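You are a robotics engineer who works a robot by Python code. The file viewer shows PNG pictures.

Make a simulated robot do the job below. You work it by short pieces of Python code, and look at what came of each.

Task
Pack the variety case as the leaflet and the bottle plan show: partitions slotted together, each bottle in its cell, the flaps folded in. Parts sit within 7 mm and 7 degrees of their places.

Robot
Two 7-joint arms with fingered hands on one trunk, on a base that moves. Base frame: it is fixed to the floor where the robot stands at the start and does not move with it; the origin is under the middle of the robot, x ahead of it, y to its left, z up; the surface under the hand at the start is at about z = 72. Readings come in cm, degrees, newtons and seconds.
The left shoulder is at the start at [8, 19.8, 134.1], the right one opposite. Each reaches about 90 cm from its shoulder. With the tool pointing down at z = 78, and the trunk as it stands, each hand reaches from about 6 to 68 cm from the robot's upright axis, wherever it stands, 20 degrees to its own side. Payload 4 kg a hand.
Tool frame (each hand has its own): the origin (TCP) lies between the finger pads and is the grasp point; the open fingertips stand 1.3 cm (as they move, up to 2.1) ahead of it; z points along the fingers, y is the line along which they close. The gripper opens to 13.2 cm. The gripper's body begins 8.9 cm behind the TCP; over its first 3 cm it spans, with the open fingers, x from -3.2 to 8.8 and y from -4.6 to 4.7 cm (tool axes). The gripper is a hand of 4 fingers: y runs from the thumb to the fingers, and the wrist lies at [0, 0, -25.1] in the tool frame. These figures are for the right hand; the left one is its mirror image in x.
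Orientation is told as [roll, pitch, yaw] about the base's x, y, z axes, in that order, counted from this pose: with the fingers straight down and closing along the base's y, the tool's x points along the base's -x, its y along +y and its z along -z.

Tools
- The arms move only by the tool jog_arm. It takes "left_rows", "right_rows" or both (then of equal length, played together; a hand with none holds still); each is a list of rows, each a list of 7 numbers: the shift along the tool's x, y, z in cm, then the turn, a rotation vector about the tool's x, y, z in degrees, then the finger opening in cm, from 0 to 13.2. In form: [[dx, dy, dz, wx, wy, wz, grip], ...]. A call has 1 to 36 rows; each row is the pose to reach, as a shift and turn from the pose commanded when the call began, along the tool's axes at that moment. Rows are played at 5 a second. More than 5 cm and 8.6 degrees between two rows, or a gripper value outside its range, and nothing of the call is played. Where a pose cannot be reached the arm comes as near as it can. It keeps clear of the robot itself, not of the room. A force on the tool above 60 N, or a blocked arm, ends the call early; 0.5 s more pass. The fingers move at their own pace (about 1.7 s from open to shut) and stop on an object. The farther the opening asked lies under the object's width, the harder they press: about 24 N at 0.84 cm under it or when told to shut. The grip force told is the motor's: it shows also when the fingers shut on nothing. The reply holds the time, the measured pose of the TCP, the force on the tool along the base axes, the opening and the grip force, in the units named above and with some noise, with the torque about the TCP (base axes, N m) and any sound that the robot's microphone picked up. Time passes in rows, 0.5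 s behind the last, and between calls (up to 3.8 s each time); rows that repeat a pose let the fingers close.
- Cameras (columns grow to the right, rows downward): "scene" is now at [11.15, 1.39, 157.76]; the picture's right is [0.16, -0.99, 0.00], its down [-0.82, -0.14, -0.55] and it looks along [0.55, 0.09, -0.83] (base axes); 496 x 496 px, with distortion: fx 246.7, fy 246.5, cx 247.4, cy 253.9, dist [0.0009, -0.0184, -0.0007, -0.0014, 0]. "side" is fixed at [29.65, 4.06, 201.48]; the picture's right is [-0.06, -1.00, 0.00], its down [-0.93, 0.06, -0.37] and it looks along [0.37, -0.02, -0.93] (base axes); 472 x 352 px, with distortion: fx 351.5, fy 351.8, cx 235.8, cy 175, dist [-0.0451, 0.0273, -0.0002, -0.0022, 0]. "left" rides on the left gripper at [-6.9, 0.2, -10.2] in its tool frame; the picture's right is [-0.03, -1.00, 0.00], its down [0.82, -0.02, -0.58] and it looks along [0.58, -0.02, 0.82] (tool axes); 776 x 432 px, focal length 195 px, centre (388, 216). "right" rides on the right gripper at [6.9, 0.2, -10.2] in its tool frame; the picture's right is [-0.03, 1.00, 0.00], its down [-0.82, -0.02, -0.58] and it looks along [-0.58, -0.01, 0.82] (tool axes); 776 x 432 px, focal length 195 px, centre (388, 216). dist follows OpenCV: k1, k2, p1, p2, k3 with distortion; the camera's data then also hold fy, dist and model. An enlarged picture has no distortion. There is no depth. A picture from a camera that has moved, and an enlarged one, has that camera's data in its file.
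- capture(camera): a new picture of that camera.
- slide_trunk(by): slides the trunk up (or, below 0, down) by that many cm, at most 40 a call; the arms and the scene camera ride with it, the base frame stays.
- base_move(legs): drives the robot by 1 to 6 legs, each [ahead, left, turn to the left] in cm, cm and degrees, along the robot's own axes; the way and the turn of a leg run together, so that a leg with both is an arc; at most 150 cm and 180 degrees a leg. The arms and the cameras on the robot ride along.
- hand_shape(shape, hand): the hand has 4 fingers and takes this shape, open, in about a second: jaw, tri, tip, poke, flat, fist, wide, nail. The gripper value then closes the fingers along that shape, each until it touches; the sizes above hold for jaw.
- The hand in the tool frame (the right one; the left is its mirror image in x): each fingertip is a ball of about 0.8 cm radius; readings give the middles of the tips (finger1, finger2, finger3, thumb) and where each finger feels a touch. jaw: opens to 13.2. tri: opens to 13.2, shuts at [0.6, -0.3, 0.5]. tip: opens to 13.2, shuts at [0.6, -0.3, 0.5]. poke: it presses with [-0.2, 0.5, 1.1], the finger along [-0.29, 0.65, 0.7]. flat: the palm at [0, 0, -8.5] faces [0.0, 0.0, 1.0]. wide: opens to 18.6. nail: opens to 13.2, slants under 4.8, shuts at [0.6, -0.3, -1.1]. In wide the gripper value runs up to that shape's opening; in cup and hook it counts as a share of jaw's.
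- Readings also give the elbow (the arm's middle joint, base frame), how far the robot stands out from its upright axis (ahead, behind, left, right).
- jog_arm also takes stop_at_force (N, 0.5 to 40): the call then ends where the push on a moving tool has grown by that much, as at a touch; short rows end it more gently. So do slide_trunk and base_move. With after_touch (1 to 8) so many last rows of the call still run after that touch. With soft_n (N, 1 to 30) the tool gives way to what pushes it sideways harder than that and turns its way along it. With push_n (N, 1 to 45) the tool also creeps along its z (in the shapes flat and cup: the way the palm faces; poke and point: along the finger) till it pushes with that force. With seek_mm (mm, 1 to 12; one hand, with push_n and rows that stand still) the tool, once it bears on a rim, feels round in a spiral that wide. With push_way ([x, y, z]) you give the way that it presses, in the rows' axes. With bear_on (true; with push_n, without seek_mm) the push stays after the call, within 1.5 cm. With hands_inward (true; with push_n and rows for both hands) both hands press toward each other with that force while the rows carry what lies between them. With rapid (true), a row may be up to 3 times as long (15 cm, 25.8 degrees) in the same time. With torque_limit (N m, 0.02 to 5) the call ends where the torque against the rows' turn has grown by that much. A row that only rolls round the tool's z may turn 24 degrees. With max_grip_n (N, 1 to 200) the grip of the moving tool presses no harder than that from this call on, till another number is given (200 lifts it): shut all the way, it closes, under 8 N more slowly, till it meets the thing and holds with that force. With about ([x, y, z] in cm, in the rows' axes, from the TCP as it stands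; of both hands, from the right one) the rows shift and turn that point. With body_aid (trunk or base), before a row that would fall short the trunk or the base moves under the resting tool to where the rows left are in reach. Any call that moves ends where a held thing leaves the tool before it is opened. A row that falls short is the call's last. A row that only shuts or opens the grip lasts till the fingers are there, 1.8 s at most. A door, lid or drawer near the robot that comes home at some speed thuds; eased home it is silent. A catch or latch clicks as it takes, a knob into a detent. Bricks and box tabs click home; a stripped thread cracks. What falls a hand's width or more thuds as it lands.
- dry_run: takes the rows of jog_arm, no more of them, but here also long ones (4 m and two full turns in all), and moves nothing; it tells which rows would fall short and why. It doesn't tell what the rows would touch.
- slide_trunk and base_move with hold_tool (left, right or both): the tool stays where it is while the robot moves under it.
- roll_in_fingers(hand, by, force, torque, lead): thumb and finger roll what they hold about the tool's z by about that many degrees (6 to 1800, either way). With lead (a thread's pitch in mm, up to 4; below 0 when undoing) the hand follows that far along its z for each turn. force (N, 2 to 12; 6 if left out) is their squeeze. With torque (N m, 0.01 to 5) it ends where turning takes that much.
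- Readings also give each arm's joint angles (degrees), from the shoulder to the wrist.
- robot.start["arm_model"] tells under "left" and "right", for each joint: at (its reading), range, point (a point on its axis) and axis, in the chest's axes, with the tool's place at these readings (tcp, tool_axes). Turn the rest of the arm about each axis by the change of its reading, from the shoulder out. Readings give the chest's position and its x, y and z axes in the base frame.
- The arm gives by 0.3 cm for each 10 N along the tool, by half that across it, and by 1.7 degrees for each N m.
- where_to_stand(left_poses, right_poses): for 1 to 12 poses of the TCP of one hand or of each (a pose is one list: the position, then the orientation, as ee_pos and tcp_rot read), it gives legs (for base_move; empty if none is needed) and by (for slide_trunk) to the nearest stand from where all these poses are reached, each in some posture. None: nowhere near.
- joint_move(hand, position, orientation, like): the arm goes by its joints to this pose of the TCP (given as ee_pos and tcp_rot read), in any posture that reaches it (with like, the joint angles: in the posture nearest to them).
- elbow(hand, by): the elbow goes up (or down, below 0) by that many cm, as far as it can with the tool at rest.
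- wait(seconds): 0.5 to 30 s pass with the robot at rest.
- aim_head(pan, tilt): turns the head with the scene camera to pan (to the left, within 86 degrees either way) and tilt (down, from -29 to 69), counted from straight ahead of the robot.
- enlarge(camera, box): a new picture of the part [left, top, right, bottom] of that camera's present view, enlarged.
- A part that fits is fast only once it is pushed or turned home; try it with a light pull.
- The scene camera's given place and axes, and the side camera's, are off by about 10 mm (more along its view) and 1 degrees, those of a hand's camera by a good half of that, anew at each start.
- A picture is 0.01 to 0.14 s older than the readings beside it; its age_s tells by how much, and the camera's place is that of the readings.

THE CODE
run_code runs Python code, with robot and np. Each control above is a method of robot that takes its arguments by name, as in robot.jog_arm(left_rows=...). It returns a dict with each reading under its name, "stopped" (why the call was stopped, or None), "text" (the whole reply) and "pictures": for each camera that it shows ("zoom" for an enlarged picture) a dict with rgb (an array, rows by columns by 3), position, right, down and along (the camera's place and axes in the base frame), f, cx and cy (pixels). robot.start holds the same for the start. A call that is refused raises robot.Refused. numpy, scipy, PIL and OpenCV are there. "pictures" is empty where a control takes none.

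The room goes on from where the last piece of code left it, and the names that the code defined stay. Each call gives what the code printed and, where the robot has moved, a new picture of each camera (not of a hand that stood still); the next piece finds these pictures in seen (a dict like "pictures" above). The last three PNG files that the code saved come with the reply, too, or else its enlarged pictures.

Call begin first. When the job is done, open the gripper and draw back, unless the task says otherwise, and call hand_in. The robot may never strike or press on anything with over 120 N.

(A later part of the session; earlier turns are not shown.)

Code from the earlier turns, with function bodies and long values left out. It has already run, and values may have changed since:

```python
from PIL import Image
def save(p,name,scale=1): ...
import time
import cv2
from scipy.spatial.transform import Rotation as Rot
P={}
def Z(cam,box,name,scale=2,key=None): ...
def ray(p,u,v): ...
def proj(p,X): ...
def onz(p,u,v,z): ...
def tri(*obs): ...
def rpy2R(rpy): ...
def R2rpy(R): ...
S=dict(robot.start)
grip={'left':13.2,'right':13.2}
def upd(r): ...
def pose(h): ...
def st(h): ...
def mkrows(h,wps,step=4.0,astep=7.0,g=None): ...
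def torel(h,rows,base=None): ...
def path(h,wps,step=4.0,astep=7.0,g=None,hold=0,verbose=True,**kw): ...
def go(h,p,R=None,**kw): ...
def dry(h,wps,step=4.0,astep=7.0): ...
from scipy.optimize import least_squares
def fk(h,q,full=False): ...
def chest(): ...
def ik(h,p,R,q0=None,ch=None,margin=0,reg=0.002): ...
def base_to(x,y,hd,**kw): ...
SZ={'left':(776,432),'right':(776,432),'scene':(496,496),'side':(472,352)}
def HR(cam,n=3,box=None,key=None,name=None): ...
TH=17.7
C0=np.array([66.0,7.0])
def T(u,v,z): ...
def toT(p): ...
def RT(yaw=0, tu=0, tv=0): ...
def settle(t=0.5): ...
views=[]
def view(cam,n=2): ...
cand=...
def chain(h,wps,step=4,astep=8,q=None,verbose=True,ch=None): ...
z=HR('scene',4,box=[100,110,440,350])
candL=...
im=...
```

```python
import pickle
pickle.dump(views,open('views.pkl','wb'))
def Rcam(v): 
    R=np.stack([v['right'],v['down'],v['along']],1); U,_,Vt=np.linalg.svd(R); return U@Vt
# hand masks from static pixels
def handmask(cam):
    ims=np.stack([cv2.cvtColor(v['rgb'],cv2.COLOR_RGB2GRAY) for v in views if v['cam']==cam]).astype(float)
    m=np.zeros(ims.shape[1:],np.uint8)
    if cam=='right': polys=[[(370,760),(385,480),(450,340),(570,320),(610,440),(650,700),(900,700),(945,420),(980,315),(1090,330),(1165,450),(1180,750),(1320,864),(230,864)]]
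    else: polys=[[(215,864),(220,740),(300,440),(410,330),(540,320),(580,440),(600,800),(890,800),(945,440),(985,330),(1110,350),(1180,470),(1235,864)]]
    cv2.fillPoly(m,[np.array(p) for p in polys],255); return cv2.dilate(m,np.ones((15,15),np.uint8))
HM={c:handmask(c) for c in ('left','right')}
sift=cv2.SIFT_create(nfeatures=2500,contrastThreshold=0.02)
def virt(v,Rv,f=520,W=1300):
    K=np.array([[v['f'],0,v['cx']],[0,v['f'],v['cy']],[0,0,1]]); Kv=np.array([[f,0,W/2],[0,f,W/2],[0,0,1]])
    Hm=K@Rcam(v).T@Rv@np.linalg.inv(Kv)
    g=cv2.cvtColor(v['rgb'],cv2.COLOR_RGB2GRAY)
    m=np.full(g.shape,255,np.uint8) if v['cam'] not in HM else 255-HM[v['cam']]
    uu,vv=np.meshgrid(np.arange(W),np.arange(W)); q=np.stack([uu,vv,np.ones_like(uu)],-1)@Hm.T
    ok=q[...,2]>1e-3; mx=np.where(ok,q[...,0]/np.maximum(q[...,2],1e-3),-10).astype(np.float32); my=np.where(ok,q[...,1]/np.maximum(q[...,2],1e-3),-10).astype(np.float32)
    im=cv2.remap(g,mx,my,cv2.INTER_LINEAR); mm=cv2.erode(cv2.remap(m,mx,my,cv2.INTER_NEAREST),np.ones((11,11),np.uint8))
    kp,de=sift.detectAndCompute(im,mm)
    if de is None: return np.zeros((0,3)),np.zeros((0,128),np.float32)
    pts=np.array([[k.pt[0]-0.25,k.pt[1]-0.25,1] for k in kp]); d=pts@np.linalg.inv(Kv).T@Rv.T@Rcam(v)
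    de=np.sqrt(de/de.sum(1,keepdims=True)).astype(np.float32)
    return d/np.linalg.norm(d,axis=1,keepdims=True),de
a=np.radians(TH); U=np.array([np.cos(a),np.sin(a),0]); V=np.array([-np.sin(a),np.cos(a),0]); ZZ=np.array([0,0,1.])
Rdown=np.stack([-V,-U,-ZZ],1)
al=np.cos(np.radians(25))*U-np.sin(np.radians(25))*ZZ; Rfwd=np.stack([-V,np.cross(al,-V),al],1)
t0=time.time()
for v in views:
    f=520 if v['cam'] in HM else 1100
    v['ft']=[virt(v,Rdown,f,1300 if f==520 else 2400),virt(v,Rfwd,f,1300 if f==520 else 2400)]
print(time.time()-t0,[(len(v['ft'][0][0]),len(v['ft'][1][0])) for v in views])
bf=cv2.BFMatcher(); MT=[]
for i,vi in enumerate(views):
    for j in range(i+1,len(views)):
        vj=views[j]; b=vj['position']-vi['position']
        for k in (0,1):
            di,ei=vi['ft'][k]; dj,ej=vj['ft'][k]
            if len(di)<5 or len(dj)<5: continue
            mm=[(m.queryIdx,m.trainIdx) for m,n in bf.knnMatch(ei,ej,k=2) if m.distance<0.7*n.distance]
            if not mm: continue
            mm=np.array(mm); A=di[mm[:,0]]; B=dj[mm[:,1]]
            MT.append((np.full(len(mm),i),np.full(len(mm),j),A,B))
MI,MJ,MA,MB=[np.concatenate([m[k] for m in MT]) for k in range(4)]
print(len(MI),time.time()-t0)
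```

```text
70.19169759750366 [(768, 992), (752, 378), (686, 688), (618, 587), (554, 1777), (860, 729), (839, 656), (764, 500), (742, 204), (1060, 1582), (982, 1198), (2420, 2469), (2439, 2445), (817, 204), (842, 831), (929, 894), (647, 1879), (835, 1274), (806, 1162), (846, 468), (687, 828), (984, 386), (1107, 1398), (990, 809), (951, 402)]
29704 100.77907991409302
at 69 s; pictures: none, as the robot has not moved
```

```python
cams=['left','right','side','scene']; NV=len(views)
Rv0=np.stack([Rcam(v) for v in views]); Pv0=np.stack([v['position'] for v in views]); ci=np.array([cams.index(v['cam']) for v in views])
def poses(x):
    c=x[:24].reshape(4,6); w=x[24:].reshape(NV,6)
    R=Rv0@Rot.from_rotvec(np.radians(c[ci,:3])).as_matrix(); Pp=Pv0+np.einsum('nij,nj->ni',Rv0,c[ci,3:])
    R=Rot.from_rotvec(np.radians(w[:,:3])).as_matrix()@R; return R,Pp+w[:,3:]
def epi(x,sel,full=False):
    R,Pp=poses(x); a=np.einsum('nij,nj->ni',R[MI[sel]],MA[sel]); b=np.einsum('nij,nj->ni',R[MJ[sel]],MB[sel]); t=Pp[MJ[sel]]-Pp[MI[sel]]
    tn=t/np.linalg.norm(t,axis=1,keepdims=True)
    e=np.einsum('ni,ni->n',np.cross(a,b),tn)/np.sqrt((np.cross(a,tn)**2).sum(1)+(np.cross(b,tn)**2).sum(1))
    if full:
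        ab=(a*b).sum(1); ta=(t*a).sum(1); tb=(t*b).sum(1); s=(ta-ab*tb)/(1-ab**2+1e-12); u=(ab*ta-tb)/(1-ab**2+1e-12)
        return np.degrees(e),s,u,Pp[MI[sel]]+a*s[:,None],np.linalg.norm(t,axis=1)
    return np.degrees(e)
x=np.zeros(24+6*NV); allm=np.arange(len(MI))
sig=np.r_[np.tile([0.6]*3+[0.6]*3,2),np.tile([1.]*3+[1.2]*3,2),np.tile([0.12]*3+[0.08]*3,NV)]
rng=np.random.default_rng(0)
for thr,fs in ((2.5,0.3),(0.5,0.1),(0.2,0.05)):
    e,s,u,X,bl=epi(x,allm,True)
    ok=(abs(e)<thr)&(s>8)&(u>8)&(s<400)&(bl>4)&(X[:,2]>45)
    sel=[]
    for key in np.unique(MI[ok]*100+MJ[ok]):
        idx=np.where(ok&(MI*100+MJ==key))[0]; sel+=list(rng.permutation(idx)[:40])
    sel=np.array(sel)
    def f(x):
        e=epi(x,sel)/fs; e=np.sign(e)*np.sqrt(np.log1p(e**2)); return np.r_[e*0.7,x/sig]
    sol=least_squares(f,x,max_nfev=25); x=sol.x
    print(thr,len(sel),'median err',np.median(abs(epi(x,sel)))); print(x[:24].reshape(4,6))
cov=np.linalg.inv(sol.jac.T@sol.jac); print('sd',np.sqrt(np.diag(cov))[:24].reshape(4,6))
print(x[24:].reshape(NV,6).std(0)); print(np.bincount(np.r_[MI[sel],MJ[sel]]))
XBA=x.copy()
```

```text
2.5 8378 median err 0.027737485927529316
[[ 0.34  0.05  0.42  0.34  0.13  0.38]
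 [-0.94  0.67  0.02  0.02 -0.01 -0.28]
 [-0.19  0.14  0.16  0.1  -0.07  0.45]
 [-0.71  0.11 -0.29  0.17 -0.6  -0.47]]
0.5 7789 median err 0.01505655673012995
[[ 0.21  0.04  0.44  0.35  0.06  0.36]
 [-0.88  0.74  0.   -0.01  0.05 -0.3 ]
 [-0.31  0.22  0.13 -0.07 -0.32  0.54]
 [-0.77 -0.03 -0.3   0.42 -0.73 -0.48]]
0.2 7568 median err 0.012264744675669206
[[ 0.17  0.01  0.45  0.37  0.05  0.34]
 [-0.85  0.77  0.01 -0.02  0.09 -0.33]
 [-0.35  0.22  0.14 -0.07 -0.39  0.55]
 [-0.87  0.01 -0.28  0.35 -0.91 -0.51]]
sd [[0.05 0.06 0.06 0.03 0.06 0.07]
 [0.05 0.06 0.06 0.04 0.06 0.07]
 [0.15 0.14 0.13 0.16 0.21 0.17]
 [0.15 0.14 0.13 0.14 0.18 0.14]]
[0.04 0.05 0.03 0.05 0.05 0.04]
[703 609 694 688 762 492 628 499 170 578 292 896 878  74 594 688 783 721 548 687 703 625 716 563 545]
at 69 s; pictures: none, as the robot has not moved
```

```python
def f(x):
    return np.r_[epi(x,sel)/0.03*wts*0.5,x/sig]
for it in range(5):
    e=epi(x,sel); wts=1/np.sqrt(1+(e/0.03)**2)
    sol=least_squares(f,x,method='lm',max_nfev=1000); x=sol.x
print(np.median(abs(epi(x,sel)))); print(x[:24].reshape(4,6)); XBA=x.copy()
CAL={c:x[:24].reshape(4,6)[i] for i,c in enumerate(cams)}
Rf,Pf=poses(XBA)
for i,v in enumerate(views):
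    P[i]={'rgb':v['rgb'],'f':v['f'],'cx':v['cx'],'cy':v['cy'],'cam':v['cam'],'position':Pf[i],'right':Rf[i][:,0],'down':Rf[i][:,1],'along':Rf[i][:,2]}
def corr(z):
    c=CAL[z['cam']]; R=Rcam(z); z['position']=np.array(z['position'])+R@c[3:]; R=R@Rot.from_rotvec(np.radians(c[:3])).as_matrix()
    z['right'],z['down'],z['along']=R[:,0],R[:,1],R[:,2]; return z
def Z(cam,box,name=None,scale=1,key=None):
    r=robot.enlarge(camera=cam,box=[float(b) for b in box]); z=dict(r['pictures']['zoom'])
    im=Image.fromarray(z['rgb']); W,H=im.size
    if scale!=1: im=im.resize((int(round(W*scale)),int(round(H*scale))),Image.LANCZOS)
    z['rgb']=np.array(im); z['f']=z['f']*scale; z['cx']=z['cx']*scale-0.5; z['cy']=z['cy']*scale-0.5; z['cam']=cam
    corr(z); P[key or name]=z
    if name: im.save(name+'.png')
    return z
def HC(cam,n=2,box=None,name=None,key=None):
    z=HR(cam,n,box,name=name); z['cx']-=0.5; z['cy']-=0.5; corr(z); P[key or name]=z; return z
def TT(uvz):
    uvz=np.asarray(uvz,float); return np.r_[C0,0]+uvz[...,0:1]*U+uvz[...,1:2]*V+uvz[...,2:3]*ZZ
def ortho(p,z,u0,u1,v0,v1,s=30,grid=1):
    # plan view on plane z; picture up=+u, left=+v
    if not isinstance(p,dict): p=P[p]
    us=u1-(np.arange(int((u1-u0)*s))+0.5)/s; vs=v1-(np.arange(int((v1-v0)*s))+0.5)/s
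    vv,uu=np.meshgrid(vs,us); X=TT(np.stack([uu,vv,np.full_like(uu,z)],-1)).reshape(-1,3)
    px=proj(p,X); px[(X-p['position'])@p['along']<0.5]=-10; px=px.reshape(*uu.shape,2).astype(np.float32)
    im=cv2.remap(p['rgb'],px[...,0],px[...,1],cv2.INTER_CUBIC).copy()
    if grid:
        for u in np.arange(np.ceil(u0/grid)*grid,u1,grid):
            y=int((u1-u)*s); cv2.line(im,(0,y),(8,y),(0,255,255),1); cv2.putText(im,'%g'%u,(10,y+4),0,0.4,(0,255,255),1)
        for v in np.arange(np.ceil(v0/grid)*grid,v1,grid):
            xx=int((v1-v)*s); cv2.line(im,(xx,0),(xx,8),(0,255,255),1); cv2.putText(im,'%g'%v,(xx-8,20),0,0.4,(0,255,255),1)
    return im
ims=[ortho(i,94.5,-12,12,-15,15,25,2) for i in (1,19,11,12)]
save(np.vstack([np.hstack(ims[:2]),np.hstack(ims[2:])]),'a.png')
```

```text
0.01180668062193354
[[ 0.17  0.    0.46  0.38  0.04  0.34]
 [-0.85  0.77  0.02 -0.02  0.09 -0.33]
 [-0.38  0.23  0.14 -0.1  -0.45  0.53]
 [-0.87  0.01 -0.27  0.34 -0.91 -0.52]]
at 69 s; pictures: a.png
```

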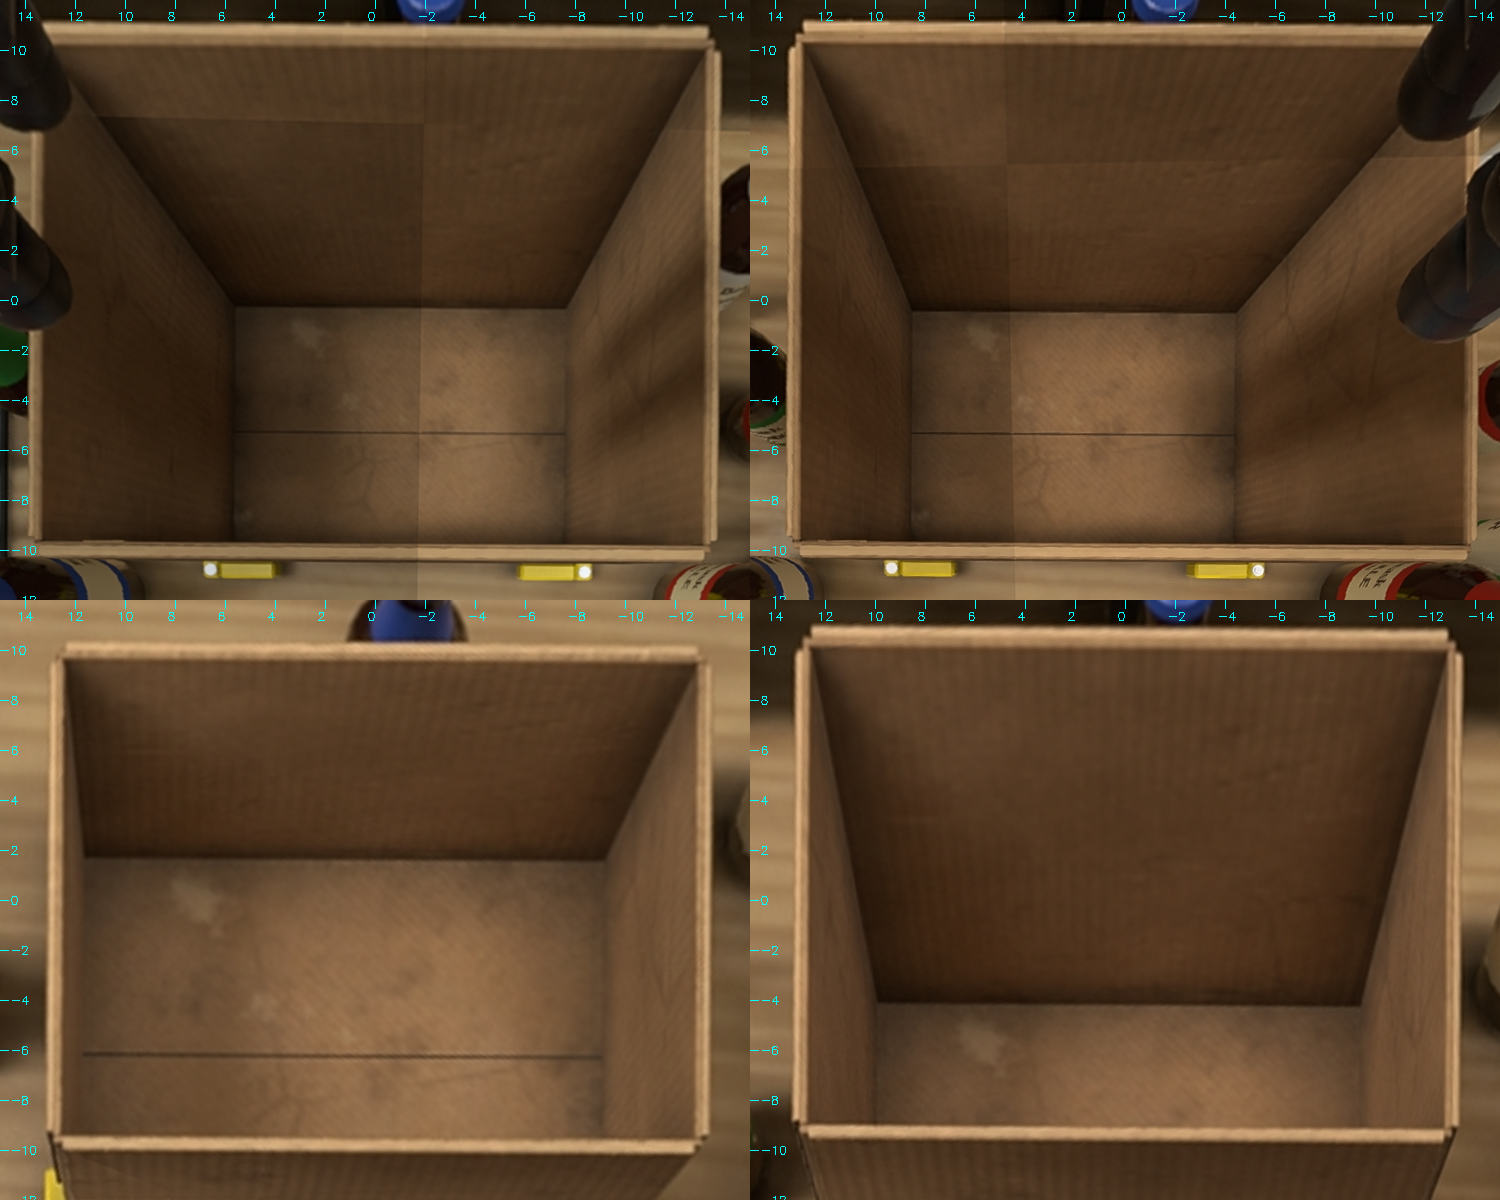

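```python
def triO(obs,z,u1,v1,s):
    o=[]
    for p,xx,yy in obs:
        px=proj(P[p],TT([u1-(yy+0.5)/s,v1-(xx+0.5)/s,z]))[0]; o.append((P[p],*px))
    X,res=tri(*o); return toT(X),res
for n,o in [('BL',[(19,53,43),(11,65,59),(12,60,46)]),('BR',[(1,706,44),(11,697,61),(12,698,49)]),('FL',[(1,42,540),(19,51,540),(11,61,535),(12,57,524)]),('FR',[(1,705,546),(19,714,546),(11,696,540),(12,696,528)]),('fBL',[(1,235,306),(19,161,310),(11,84,257),(12,127,402)]),('fBR',[(1,566,308),(19,486,313),(11,606,260),(12,611,405)]),('boltL',[(1,210,569),(19,141,568)]),('boltR',[(1,584,572),(19,508,570)])]:
    print(n,*triO(o,94.5,12,15,25))
ims=[ortho(i,91.5,-18,12,24,54,25,2) for i in (15,13,11,12)]
save(np.vstack([np.hstack(ims[:2]),np.hstack(ims[2:])]),'a.png')
```

```text
BL [ 9.04 12.35 95.87] [0.01, 0.03, 0.02]
BR [  8.99 -12.65  95.85] [0.05, 0.01, 0.05]
FL [-9.69 12.49 95.77] [0.01, 0.02, 0.03, 0.02]
FR [ -9.91 -12.59  95.83] [0.02, 0.03, 0.03, 0.04]
fBL [ 9.12 12.37 72.88] [0.02, 0.07, 0.04, 0.02]
fBR [  9.03 -12.76  72.7 ] [0.04, 0.04, 0.06, 0.02]
boltL [-10.78  13.6   74.67] [0.02, 0.02]
boltR [-10.96 -13.46  75.09] [0.01, 0.01]
at 69 s; pictures: a.png
```

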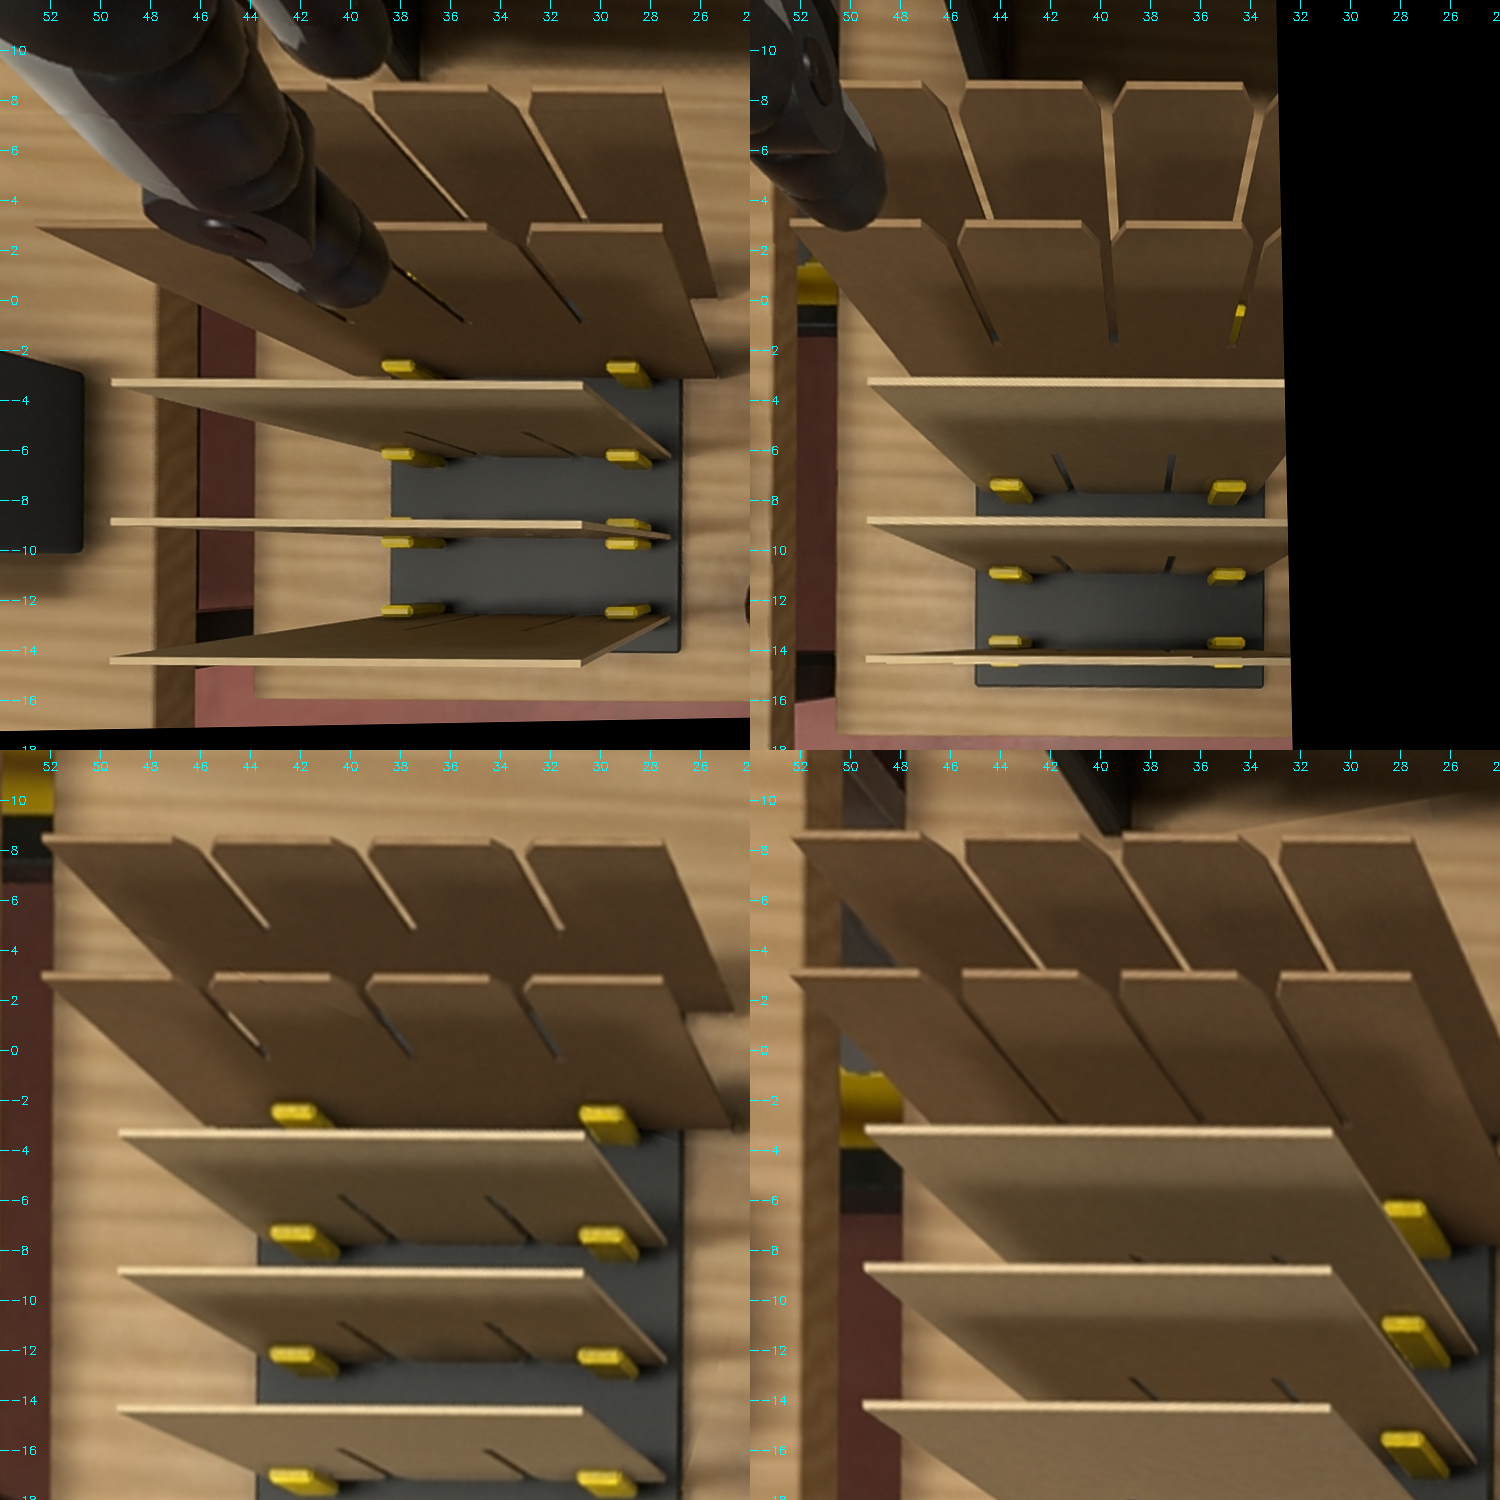

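```python
raw={}
for n,o in [('L1r',[(15,663,90),(11,661,91),(12,662,88)]),('L1l',[(11,42,87),(12,41,85)]),('L2r',[(15,662,227),(11,662,228),(12,661,224)]),('L2l',[(15,36,225),(13,41,223),(11,42,225),(12,41,222)]),
 ('S1l',[(15,112,382),(13,118,381),(11,119,383),(12,115,379)]),('S1r',[(15,582,385),(11,584,385),(12,581,383)]),('S2l',[(15,111,521),(13,117,520),(11,119,520),(12,114,517)]),('S2r',[(15,581,525),(11,583,523),(12,580,520)]),('S3l',[(15,110,660),(13,116,658),(11,118,658),(12,113,655)]),('S3r',[(15,580,663),(11,582,661),(12,580,658)]),
 ('S1br',[(15,671,457),(11,667,493),(12,727,600)]),('S2br',[(15,670,536),(11,666,610),(12,727,711)]),('L2br',[(15,718,377),(11,733,378)]),('L2slot',[(15,582,322),(13,483,345),(11,561,308)]),('S1slot',[(15,526,433),(13,422,455),(11,487,446)]),('S1slotl',[(15,408,432),(13,306,455),(11,341,445)]),('peg',[(15,623,455),(13,480,486),(11,600,485)])]:
    X,res=triO(o,91.5,12,54,25); raw[n]=TT(X)
C0=T(-0.39,-0.10,0)[:2]; TH=17.38
a=np.radians(TH); U=np.array([np.cos(a),np.sin(a),0]); V=np.array([-np.sin(a),np.cos(a),0])
for n in raw: print(n,toT(raw[n]))
ims=[ortho(i,91.5,-18,42,-62,-8,13,4) for i in (10,0,11,12)]
save(np.vstack([np.hstack(ims[:2]),np.hstack(ims[2:])]),'a.png')
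```

```text
L1r [ 8.51 27.6  91.69]
L1l [ 8.52 52.36 91.7 ]
L2r [ 2.95 27.53 91.91]
L2l [ 2.94 52.26 91.84]
S1l [-3.32 49.17 91.91]
S1r [-3.31 30.67 91.84]
S2l [-8.79 49.17 91.91]
S2r [-8.84 30.64 91.96]
S3l [-14.26  49.2   91.87]
S3r [-14.28  30.67  91.84]
S1br [-3.02 30.56 73.3 ]
S2br [-8.37 30.65 72.93]
L2br [ 1.61 27.11 76.  ]
L2slot [ 2.58 33.57 82.73]
S1slot [-3.25 36.78 82.28]
S1slotl [-3.28 43.06 82.42]
peg [-3.54 32.92 76.92]
at 69 s; pictures: a.png
```

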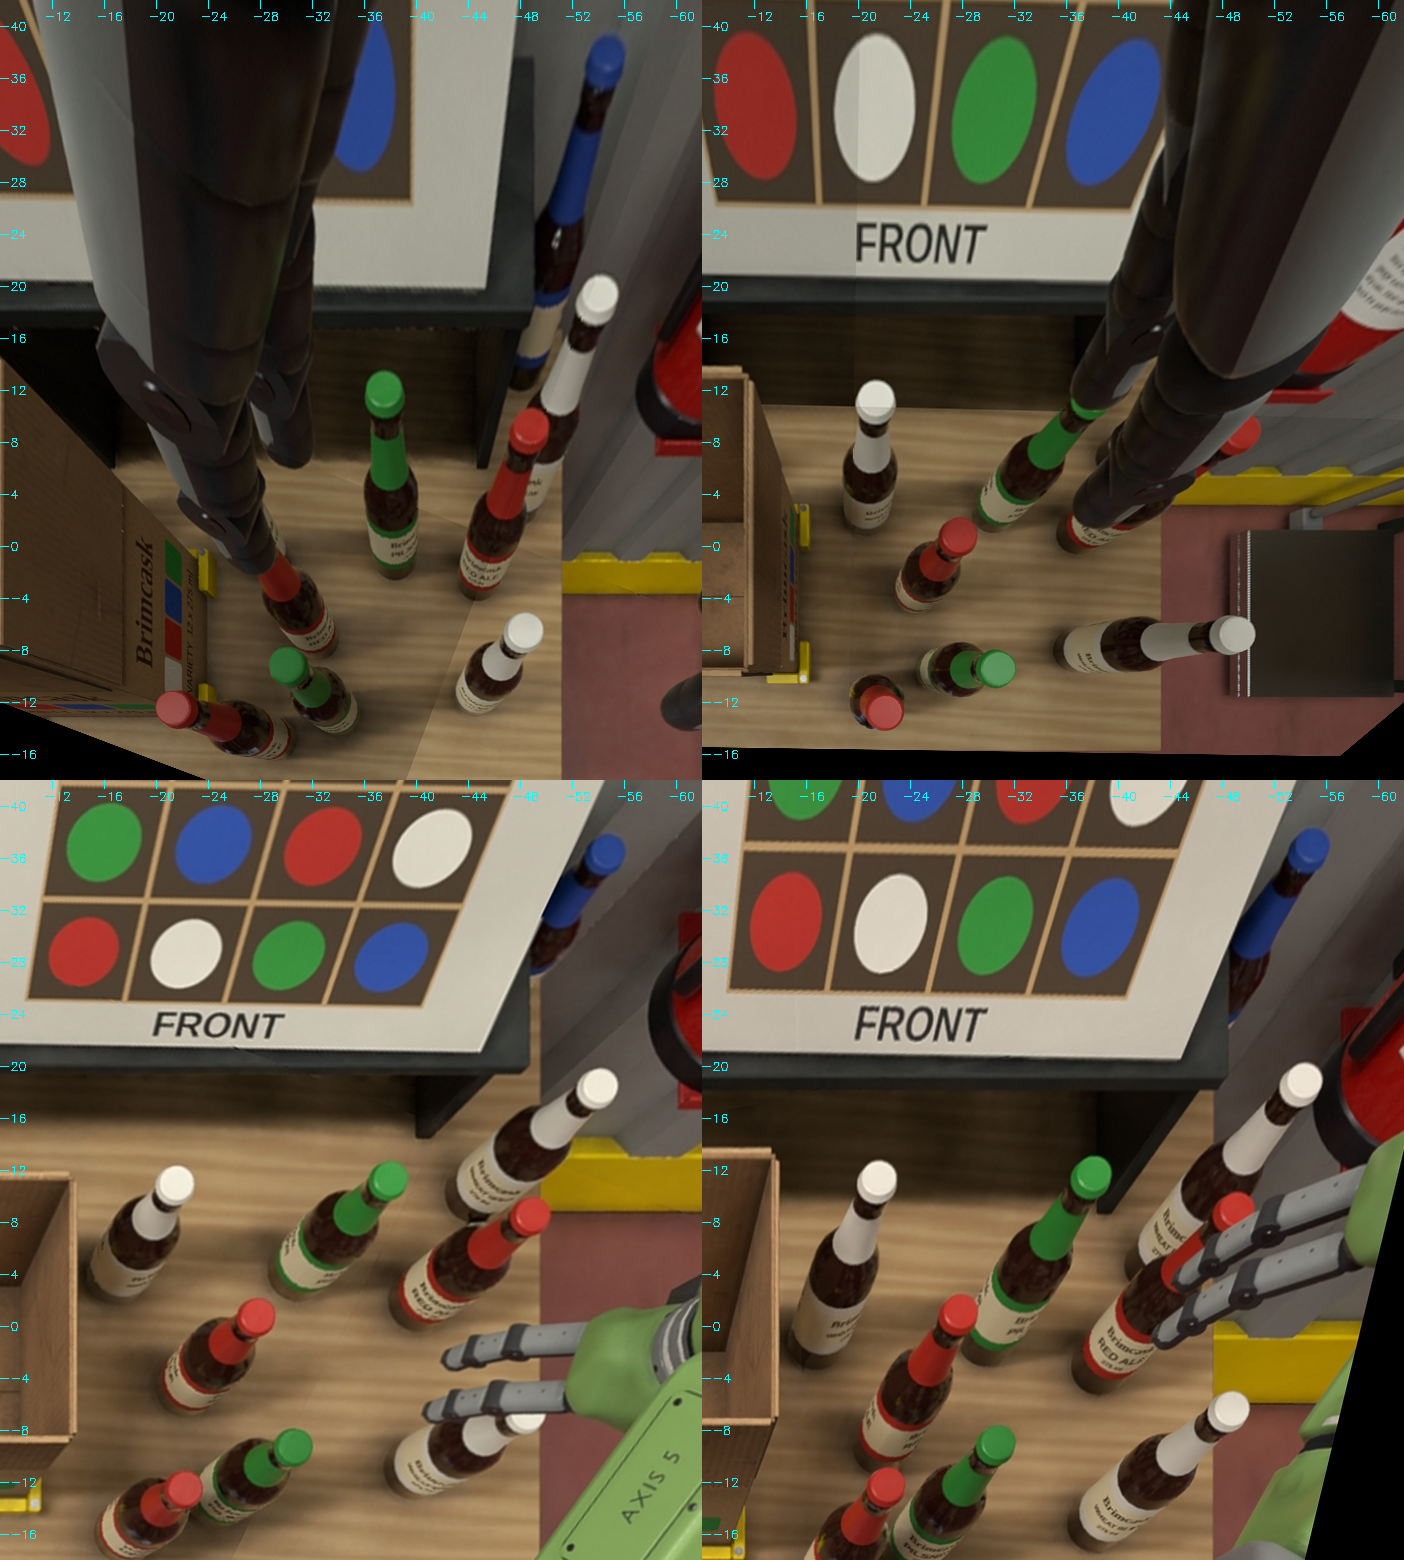

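```python
def base_T(u,v,hd=0,**kw):
    p=T(u,v,0); r=base_to(p[0],p[1],TH+hd,**kw); print('  base in T',toT(np.array(S['chest position']))); return r
def tp(h): 
    p,R=pose(h); return toT(p)
def st(h):
    p,R=pose(h); Rt=np.stack([U,V,ZZ],1); z=Rt.T@R[:,2]; xa=Rt.T@R[:,0]
    print(h,'uvz',toT(p),'yaw %.1f tu %.1f tv %.1f'%(np.degrees(np.arctan2(-xa[1],-xa[0])),np.degrees(np.arcsin(z[0])),np.degrees(np.arcsin(z[1]))),'F',Rt.T@np.array(S[h+'_ft_force']),'M',Rt.T@np.array(S[h+'_moment']),'w',S[h+'_width'],'gf',S[h+'_gripper_force'],'q',np.round(S[h+'_joint angles']).astype(int).tolist(),S['stopped'] or '')
print(toT(np.array(S['chest position'])))
base_T(-57.5,8)
r=go('left',T(8.5,40,104),RT(-90),g=2.6,hold=6)
print(r['text'])
upd(robot.aim_head(pan=20,tilt=50))
Z('scene',[170,150,290,270],'a',2)
```

```text
[-59.75   0.3  143.21]
base [8.15, -2.79, 17.7] chest [8.56, -1.82, 143.29] None
  base in T [-57.06   8.84 143.29]
left uvz [  8.3   39.52 104.37] yaw -90.0 tu 0.4 tv 0.1 F [-0.21 -0.67 -0.1 ] M [0.03 0.03 0.03] w 2.53 gf 0.1 q [11, 41, 26, 34, 136, 125, 125] 
clock: 74.0
left_ee_pos: [61.78, 46.98, 104.37]
left_tcp_rot: [0.4, 0.1, -72.6]
left_ft_force: [0.0, -0.7, -0.1]
left_mean force: [0.22, 0.25, -0.07]
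left_moment: [0.02, 0.04, 0.03]
left_width: 2.53
left_gripper_force: 0.1
left_shape: jaw
left_fingertips: [[-1.81, 2.09, 0.51], [1.78, 2.17, 0.5], [1.81, -1.98, 0.53], [-1.75, -2.12, 0.48]]
left_joint angles: [11.3, 41.2, 25.7, 33.9, 136.1, 125.1, 124.7]
left_elbow: [34.57, 32.28, 127.23]
right_ee_pos: [67.42, -28.65, 107.93]
right_tcp_rot: [-0.1, -0.1, -2.4]
right_ft_force: [0.0, -0.1, 0.0]
right_mean force: [-0.01, 0.03, -0.04]
right_moment: [0.01, 0.03, -0.01]
right_width: 13.19
right_gripper_force: 0.0
right_shape: jaw
right_fingertips: [[1.84, 7.39, 0.48], [-1.7, 7.41, 0.48], [-1.8, -7.48, 0.45], [1.79, -7.48, 0.48]]
right_joint angles: [29.4, -3.3, 80.3, 32.9, 125.3, 141.1, 25.7]
right_elbow: [37.5, -22.31, 126.25]
left joints allow a turn about the tool's z of: [300.0, -50.0]
trunk travel left (down, up): [-84.2, -0.2]
robot x, y, heading: [8.34, -2.66, 17.4]
stands out: [71.9, 27.5, 37.1, 51.2]
chest position: [8.53, -2.52, 143.18]
chest axes: [[0.9535, 0.3013, -0.003], [-0.3013, 0.9535, 0.0002], [0.0029, 0.0007, 1.0]]
head pan, tilt: [9.4, 56.2]
at 75 s; pictures: scene, right, left, side, a.png
```

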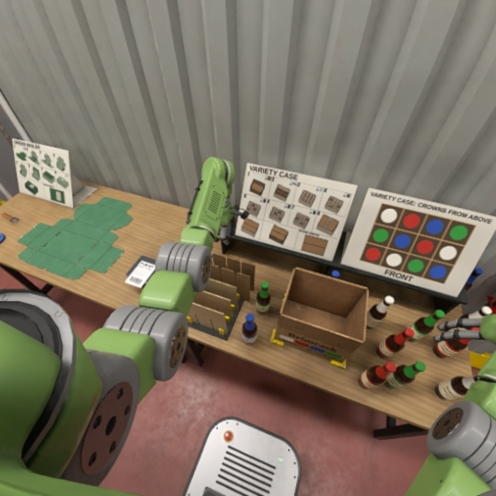

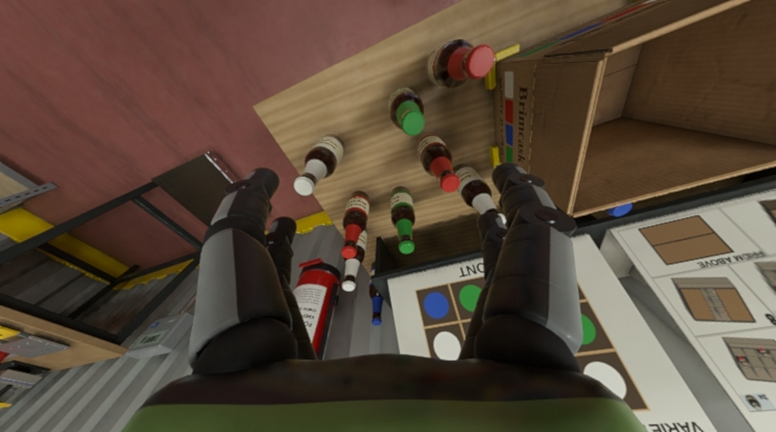

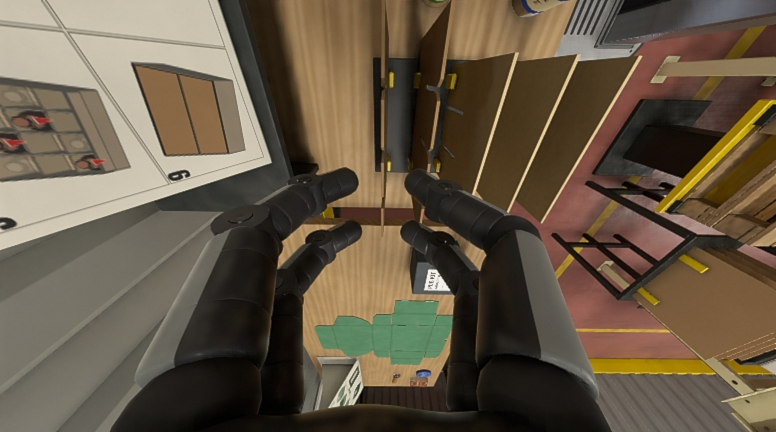

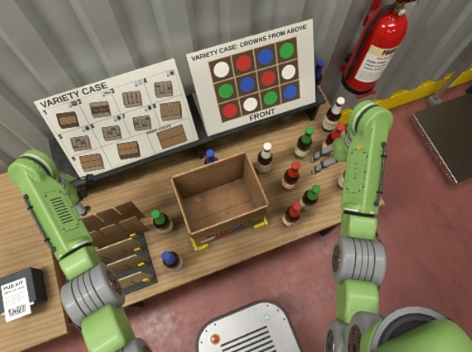

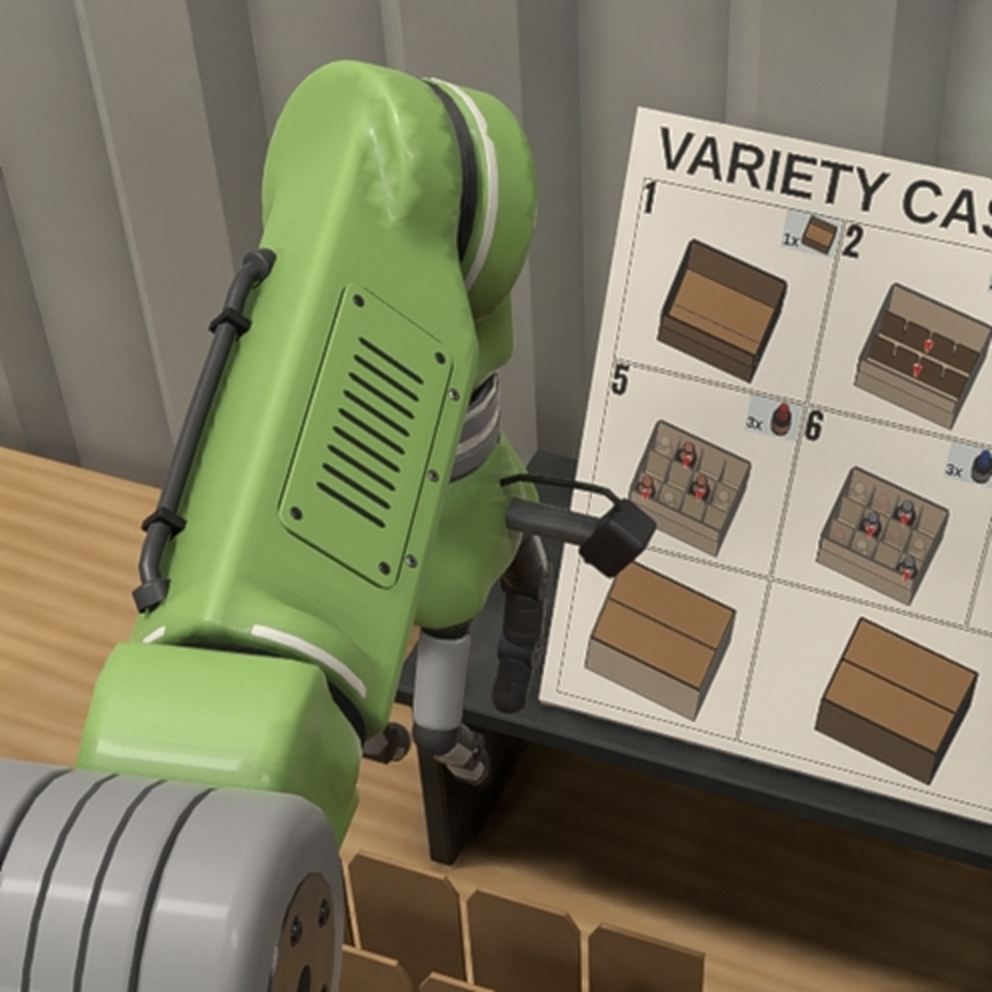

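```python
def base_T(u,v,hd=0,**kw):
    p=T(u,v,0); r=base_to(p[0],p[1],TH+hd,**kw); settle(1.0); print('  base in T',toT(np.array(S['chest position'])),r['stopped']); return r
settle()
qs=chain('right',[(T(-2,-14,112),RT(0,20)),(T(8,-10,116),RT(0,70))])
print(qs[-1]); print([toT(chest()[0]+chest()[1]@p) for p in fk('right',qs[-1],True)[2]])
```

```text
end q [ -3. -23.  52.  86. 162.  53.  79.] worst 0.0
[ -2.57 -22.65  51.83  86.27 162.38  53.03  79.41]
[array([-49.51, -11.64, 153.17]), array([-49.52, -11.64, 143.17]), array([-56.  , -11.92, 127.68]), array([-44.69, -11.37, 114.76]), array([-34.34, -10.88, 115.7 ]), array([-15.62, -10.  , 124.6 ]), array([ -9.04, -10.  , 122.2 ])]
at 76 s; pictures: scene, side
```

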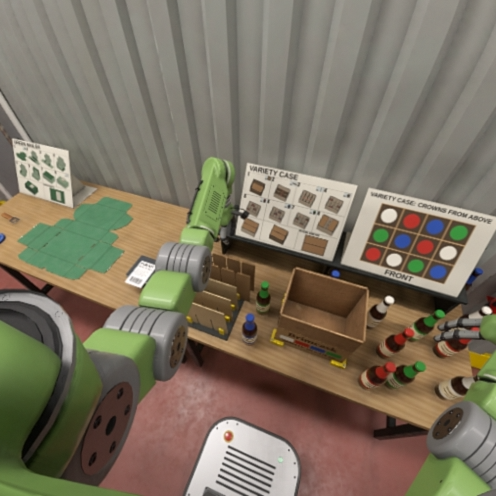

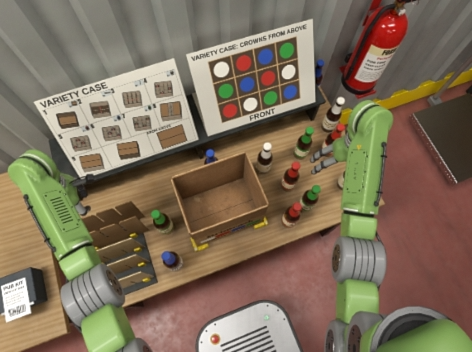

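```python
path('right',[(T(-2,-14,112),RT(0,20)),(T(8,-10,116),RT(0,70))])
settle()
def zoomat(cam,X,half,name=None,scale=1,key=None):
    c=robot.capture(camera=cam)['pictures'][cam]; c=dict(c); px=proj(c,X)[0]; W,H=SZ[cam]
    hx=half; hy=half*H/W
    x0=np.clip(px[0]-hx,0,W-2*hx); y0=np.clip(px[1]-hy,0,H-2*hy)
    return Z(cam,[x0,y0,x0+2*hx,y0+2*hy],name,scale,key)
def planeview(p,O,ex,ey,x0,x1,y0,y1,s=30,grid=1,lines=False):
    # picture right=ex, down=ey
    if not isinstance(p,dict): p=P[p]
    xs=x0+(np.arange(int((x1-x0)*s))+0.5)/s; ys=y0+(np.arange(int((y1-y0)*s))+0.5)/s
    xx,yy=np.meshgrid(xs,ys); X=(O+xx[...,None]*ex+yy[...,None]*ey).reshape(-1,3)
    px=proj(p,X); px[(X-p['position'])@p['along']<0.5]=-10; px=px.reshape(*xx.shape,2).astype(np.float32)
    im=cv2.remap(p['rgb'],px[...,0],px[...,1],cv2.INTER_CUBIC).copy(); ov=im.copy()
    if grid:
        for a in np.arange(np.ceil(y0/grid)*grid,y1,grid):
            y=int((a-y0)*s); cv2.line(im,(0,y),(im.shape[1] if lines else 8,y),(0,255,255),1)
        for a in np.arange(np.ceil(x0/grid)*grid,x1,grid):
            x_=int((a-x0)*s); cv2.line(im,(x_,0),(x_,im.shape[0] if lines else 8),(0,255,255),1)
        if lines: im=cv2.addWeighted(im,0.3,ov,0.7,0)
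        for a in np.arange(np.ceil(y0/grid)*grid,y1,grid): cv2.putText(im,'%g'%a,(10,int((a-y0)*s)+4),0,0.4,(0,255,255),1)
        for a in np.arange(np.ceil(x0/grid)*grid,x1,grid): cv2.putText(im,'%g'%a,(int((a-x0)*s)-8,20),0,0.4,(0,255,255),1)
    return im
def setgrip(h,g,**kw):
    r=upd(robot.jog_arm(**{h+'_rows':[[0,0,0,0,0,0,float(g)]]*2},**kw)); grip[h]=g; return r
def profile(h,xoff=-1.8):
    p,R=pose(h); z=zoomat('side',p-5*R[:,2],50,key='tmp')
    return planeview(z,p+xoff*R[:,0],-R[:,1],-R[:,2],-9,9,-3,13,28,1,True)
ims=[]
for g in (6,2.6,0.3):
    setgrip('right',g); ims.append(profile('right')); print(S['right_fingertips'])
for shp in ('tri','tip','nail'):
    upd(robot.hand_shape(shape=shp,hand='right')); setgrip('right',2.6); ims.append(profile('right')); print(shp,S['right_fingertips'])
save(np.vstack([np.hstack(ims[:3]),np.hstack(ims[3:])]),'a.png')
```

```text
right uvz [  7.89  -9.85 116.37] yaw -0.1 tu 70.2 tv 0.0 F [-0.59 -0.55  0.2 ] M [-0.02  0.02  0.01] w 13.19 gf 0.1 q [-3, -22, 49, 89, 162, 54, 79] 
[[1.73, 3.77, 0.48], [-1.8, 3.72, 0.52], [-1.85, -3.82, 0.47], [1.83, -3.81, 0.41]]
[[1.73, 1.99, 0.48], [-1.79, 2.01, 0.5], [-1.76, -2.0, 0.52], [1.81, -1.98, 0.53]]
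[[1.73, 0.72, 0.54], [-1.83, 0.81, 0.49], [-1.72, -0.77, 0.49], [1.81, -0.84, 0.46]]
tri [[1.86, 1.63, 0.3], [-1.73, 1.62, 0.46], [-1.81, -1.57, 0.41], [1.83, -1.9, 0.43]]
tip [[1.82, 2.11, 0.52], [-1.81, 2.04, 0.43], [-1.81, -2.1, 0.55], [1.82, -2.2, 0.53]]
nail [[1.89, 2.02, -1.14], [-1.72, 2.11, -1.16], [-1.78, -2.1, -1.06], [1.72, -2.11, -1.14]]
at 97 s; pictures: scene, right, side, a.png
```

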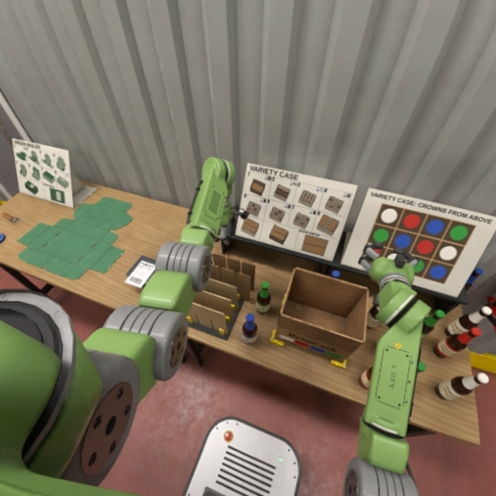

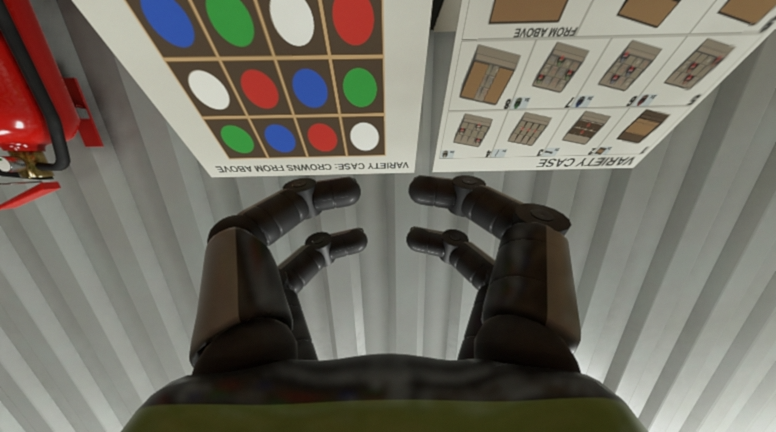

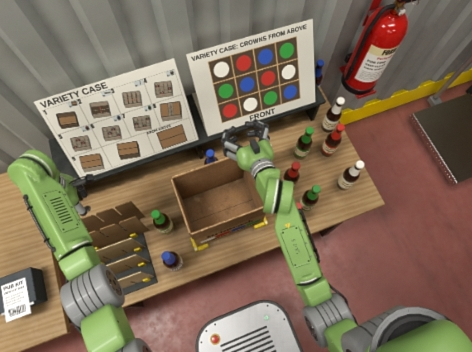

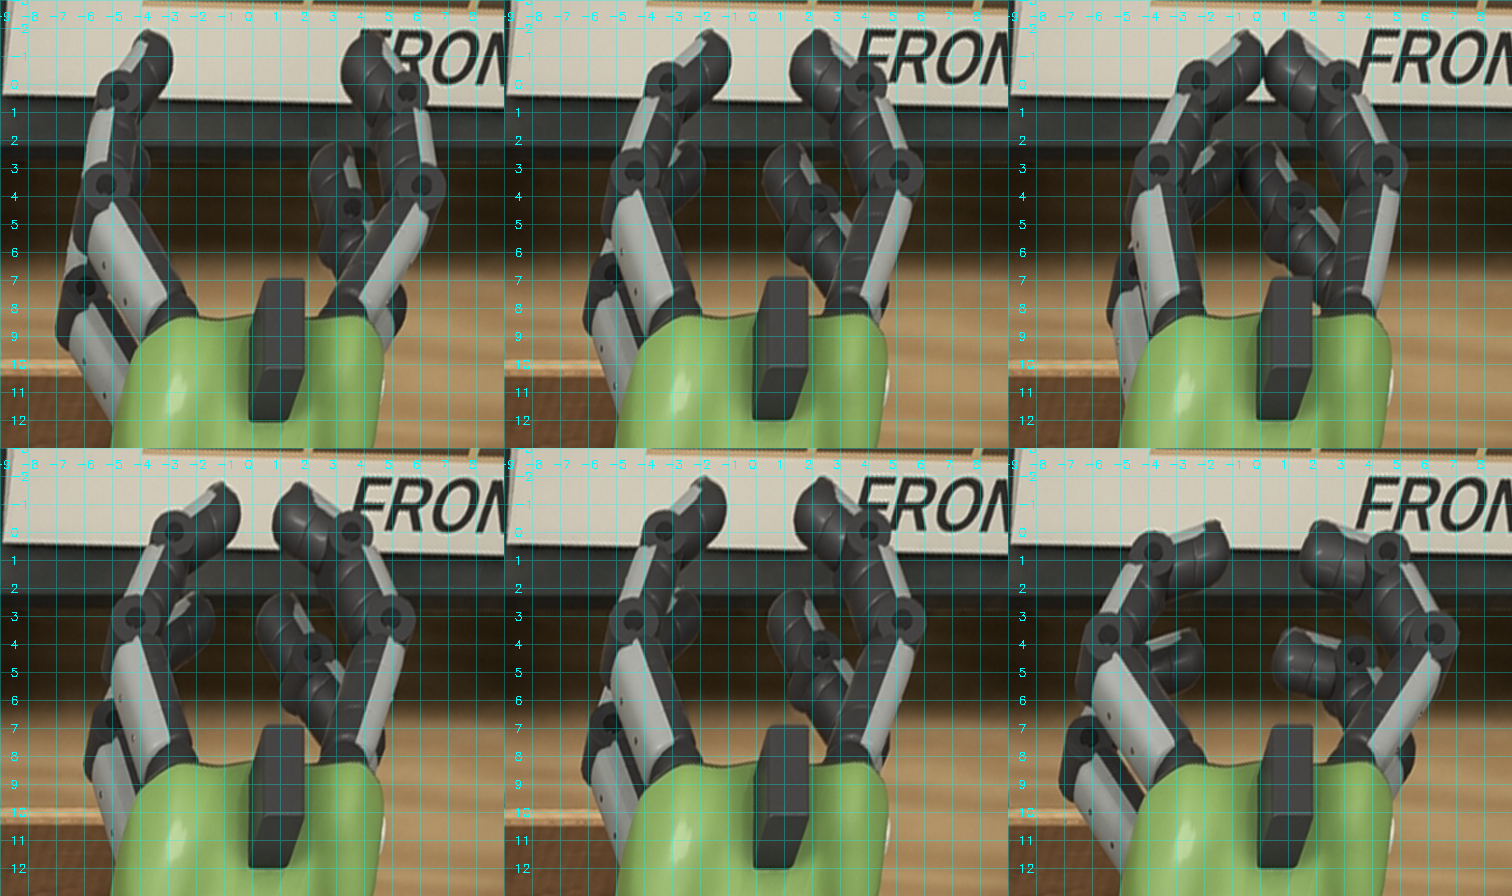

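```python
ims=[]
for shp in ('flat','poke','fist','wide'):
    r=upd(robot.hand_shape(shape=shp,hand='right')); print(shp,'open',S['right_width'],S['right_fingertips'])
    if shp!='wide': ims.append(profile('right'))
    try:
        setgrip('right',1.0); print(shp,1.0,S['right_width'],S['right_fingertips'])
    except Exception as e: print(e)
    ims.append(profile('right'))
upd(robot.hand_shape(shape='tri',hand='right')); setgrip('right',0.0); ims.append(profile('right')); print('tri',S['right_fingertips'])
upd(robot.hand_shape(shape='tip',hand='right')); setgrip('right',0.0); ims.append(profile('right')); print('tip',S['right_fingertips'])
save(np.vstack([np.hstack(ims[:3]),np.hstack(ims[3:6]),np.hstack(ims[6:9])]),'a.png')
p,R=pose('right'); zoomat('scene',p-7*R[:,2],45,'b',1.5)
```

```text
flat open 0.0 [[1.81, 3.26, 1.57], [-1.79, 1.15, 1.38], [-1.8, -1.08, 1.38], [1.84, 2.44, 0.19]]
flat 1.0 0.0 [[1.84, 3.38, 1.7], [-1.81, 0.96, 1.41], [-1.75, -0.96, 1.45], [1.78, 2.47, 0.08]]
poke open 0.0 [[1.77, 1.04, -2.95], [-1.77, 1.08, -3.09], [-1.86, -0.97, -3.15], [0.15, 0.42, 0.48]]
poke 1.0 0.0 [[1.83, 1.13, -3.34], [-1.82, 1.05, -3.31], [-1.79, -1.1, -3.32], [0.1, -0.03, 0.61]]
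fist open 0.0 [[1.83, -2.19, -1.27], [-1.77, 0.44, 0.87], [-1.83, -0.37, 0.75], [0.89, 1.36, -0.91]]
fist 1.0 0.0 [[1.84, -2.36, -1.34], [-1.8, -1.57, -3.9], [-1.78, 1.18, -9.28], [0.88, 1.09, -0.8]]
wide open 14.56 [[1.78, 7.03, 0.71], [-1.81, 8.13, 0.34], [-1.82, -7.4, 0.39], [1.57, -9.03, -0.6]]
wide 1.0 0.98 [[1.82, 1.18, 0.54], [-1.75, 1.32, 0.57], [-1.8, -1.34, 0.48], [1.82, -1.27, 0.54]]
tri [[1.82, 0.69, 0.55], [-1.86, 0.47, 0.57], [-1.72, -0.81, 0.58], [1.75, -0.62, 0.56]]
tip [[1.81, 0.33, 0.47], [-1.81, 0.56, 0.54], [-1.8, -0.51, 0.53], [1.88, -0.65, 0.33]]
at 134 s; pictures: scene, right, side, a.png, b.png
```

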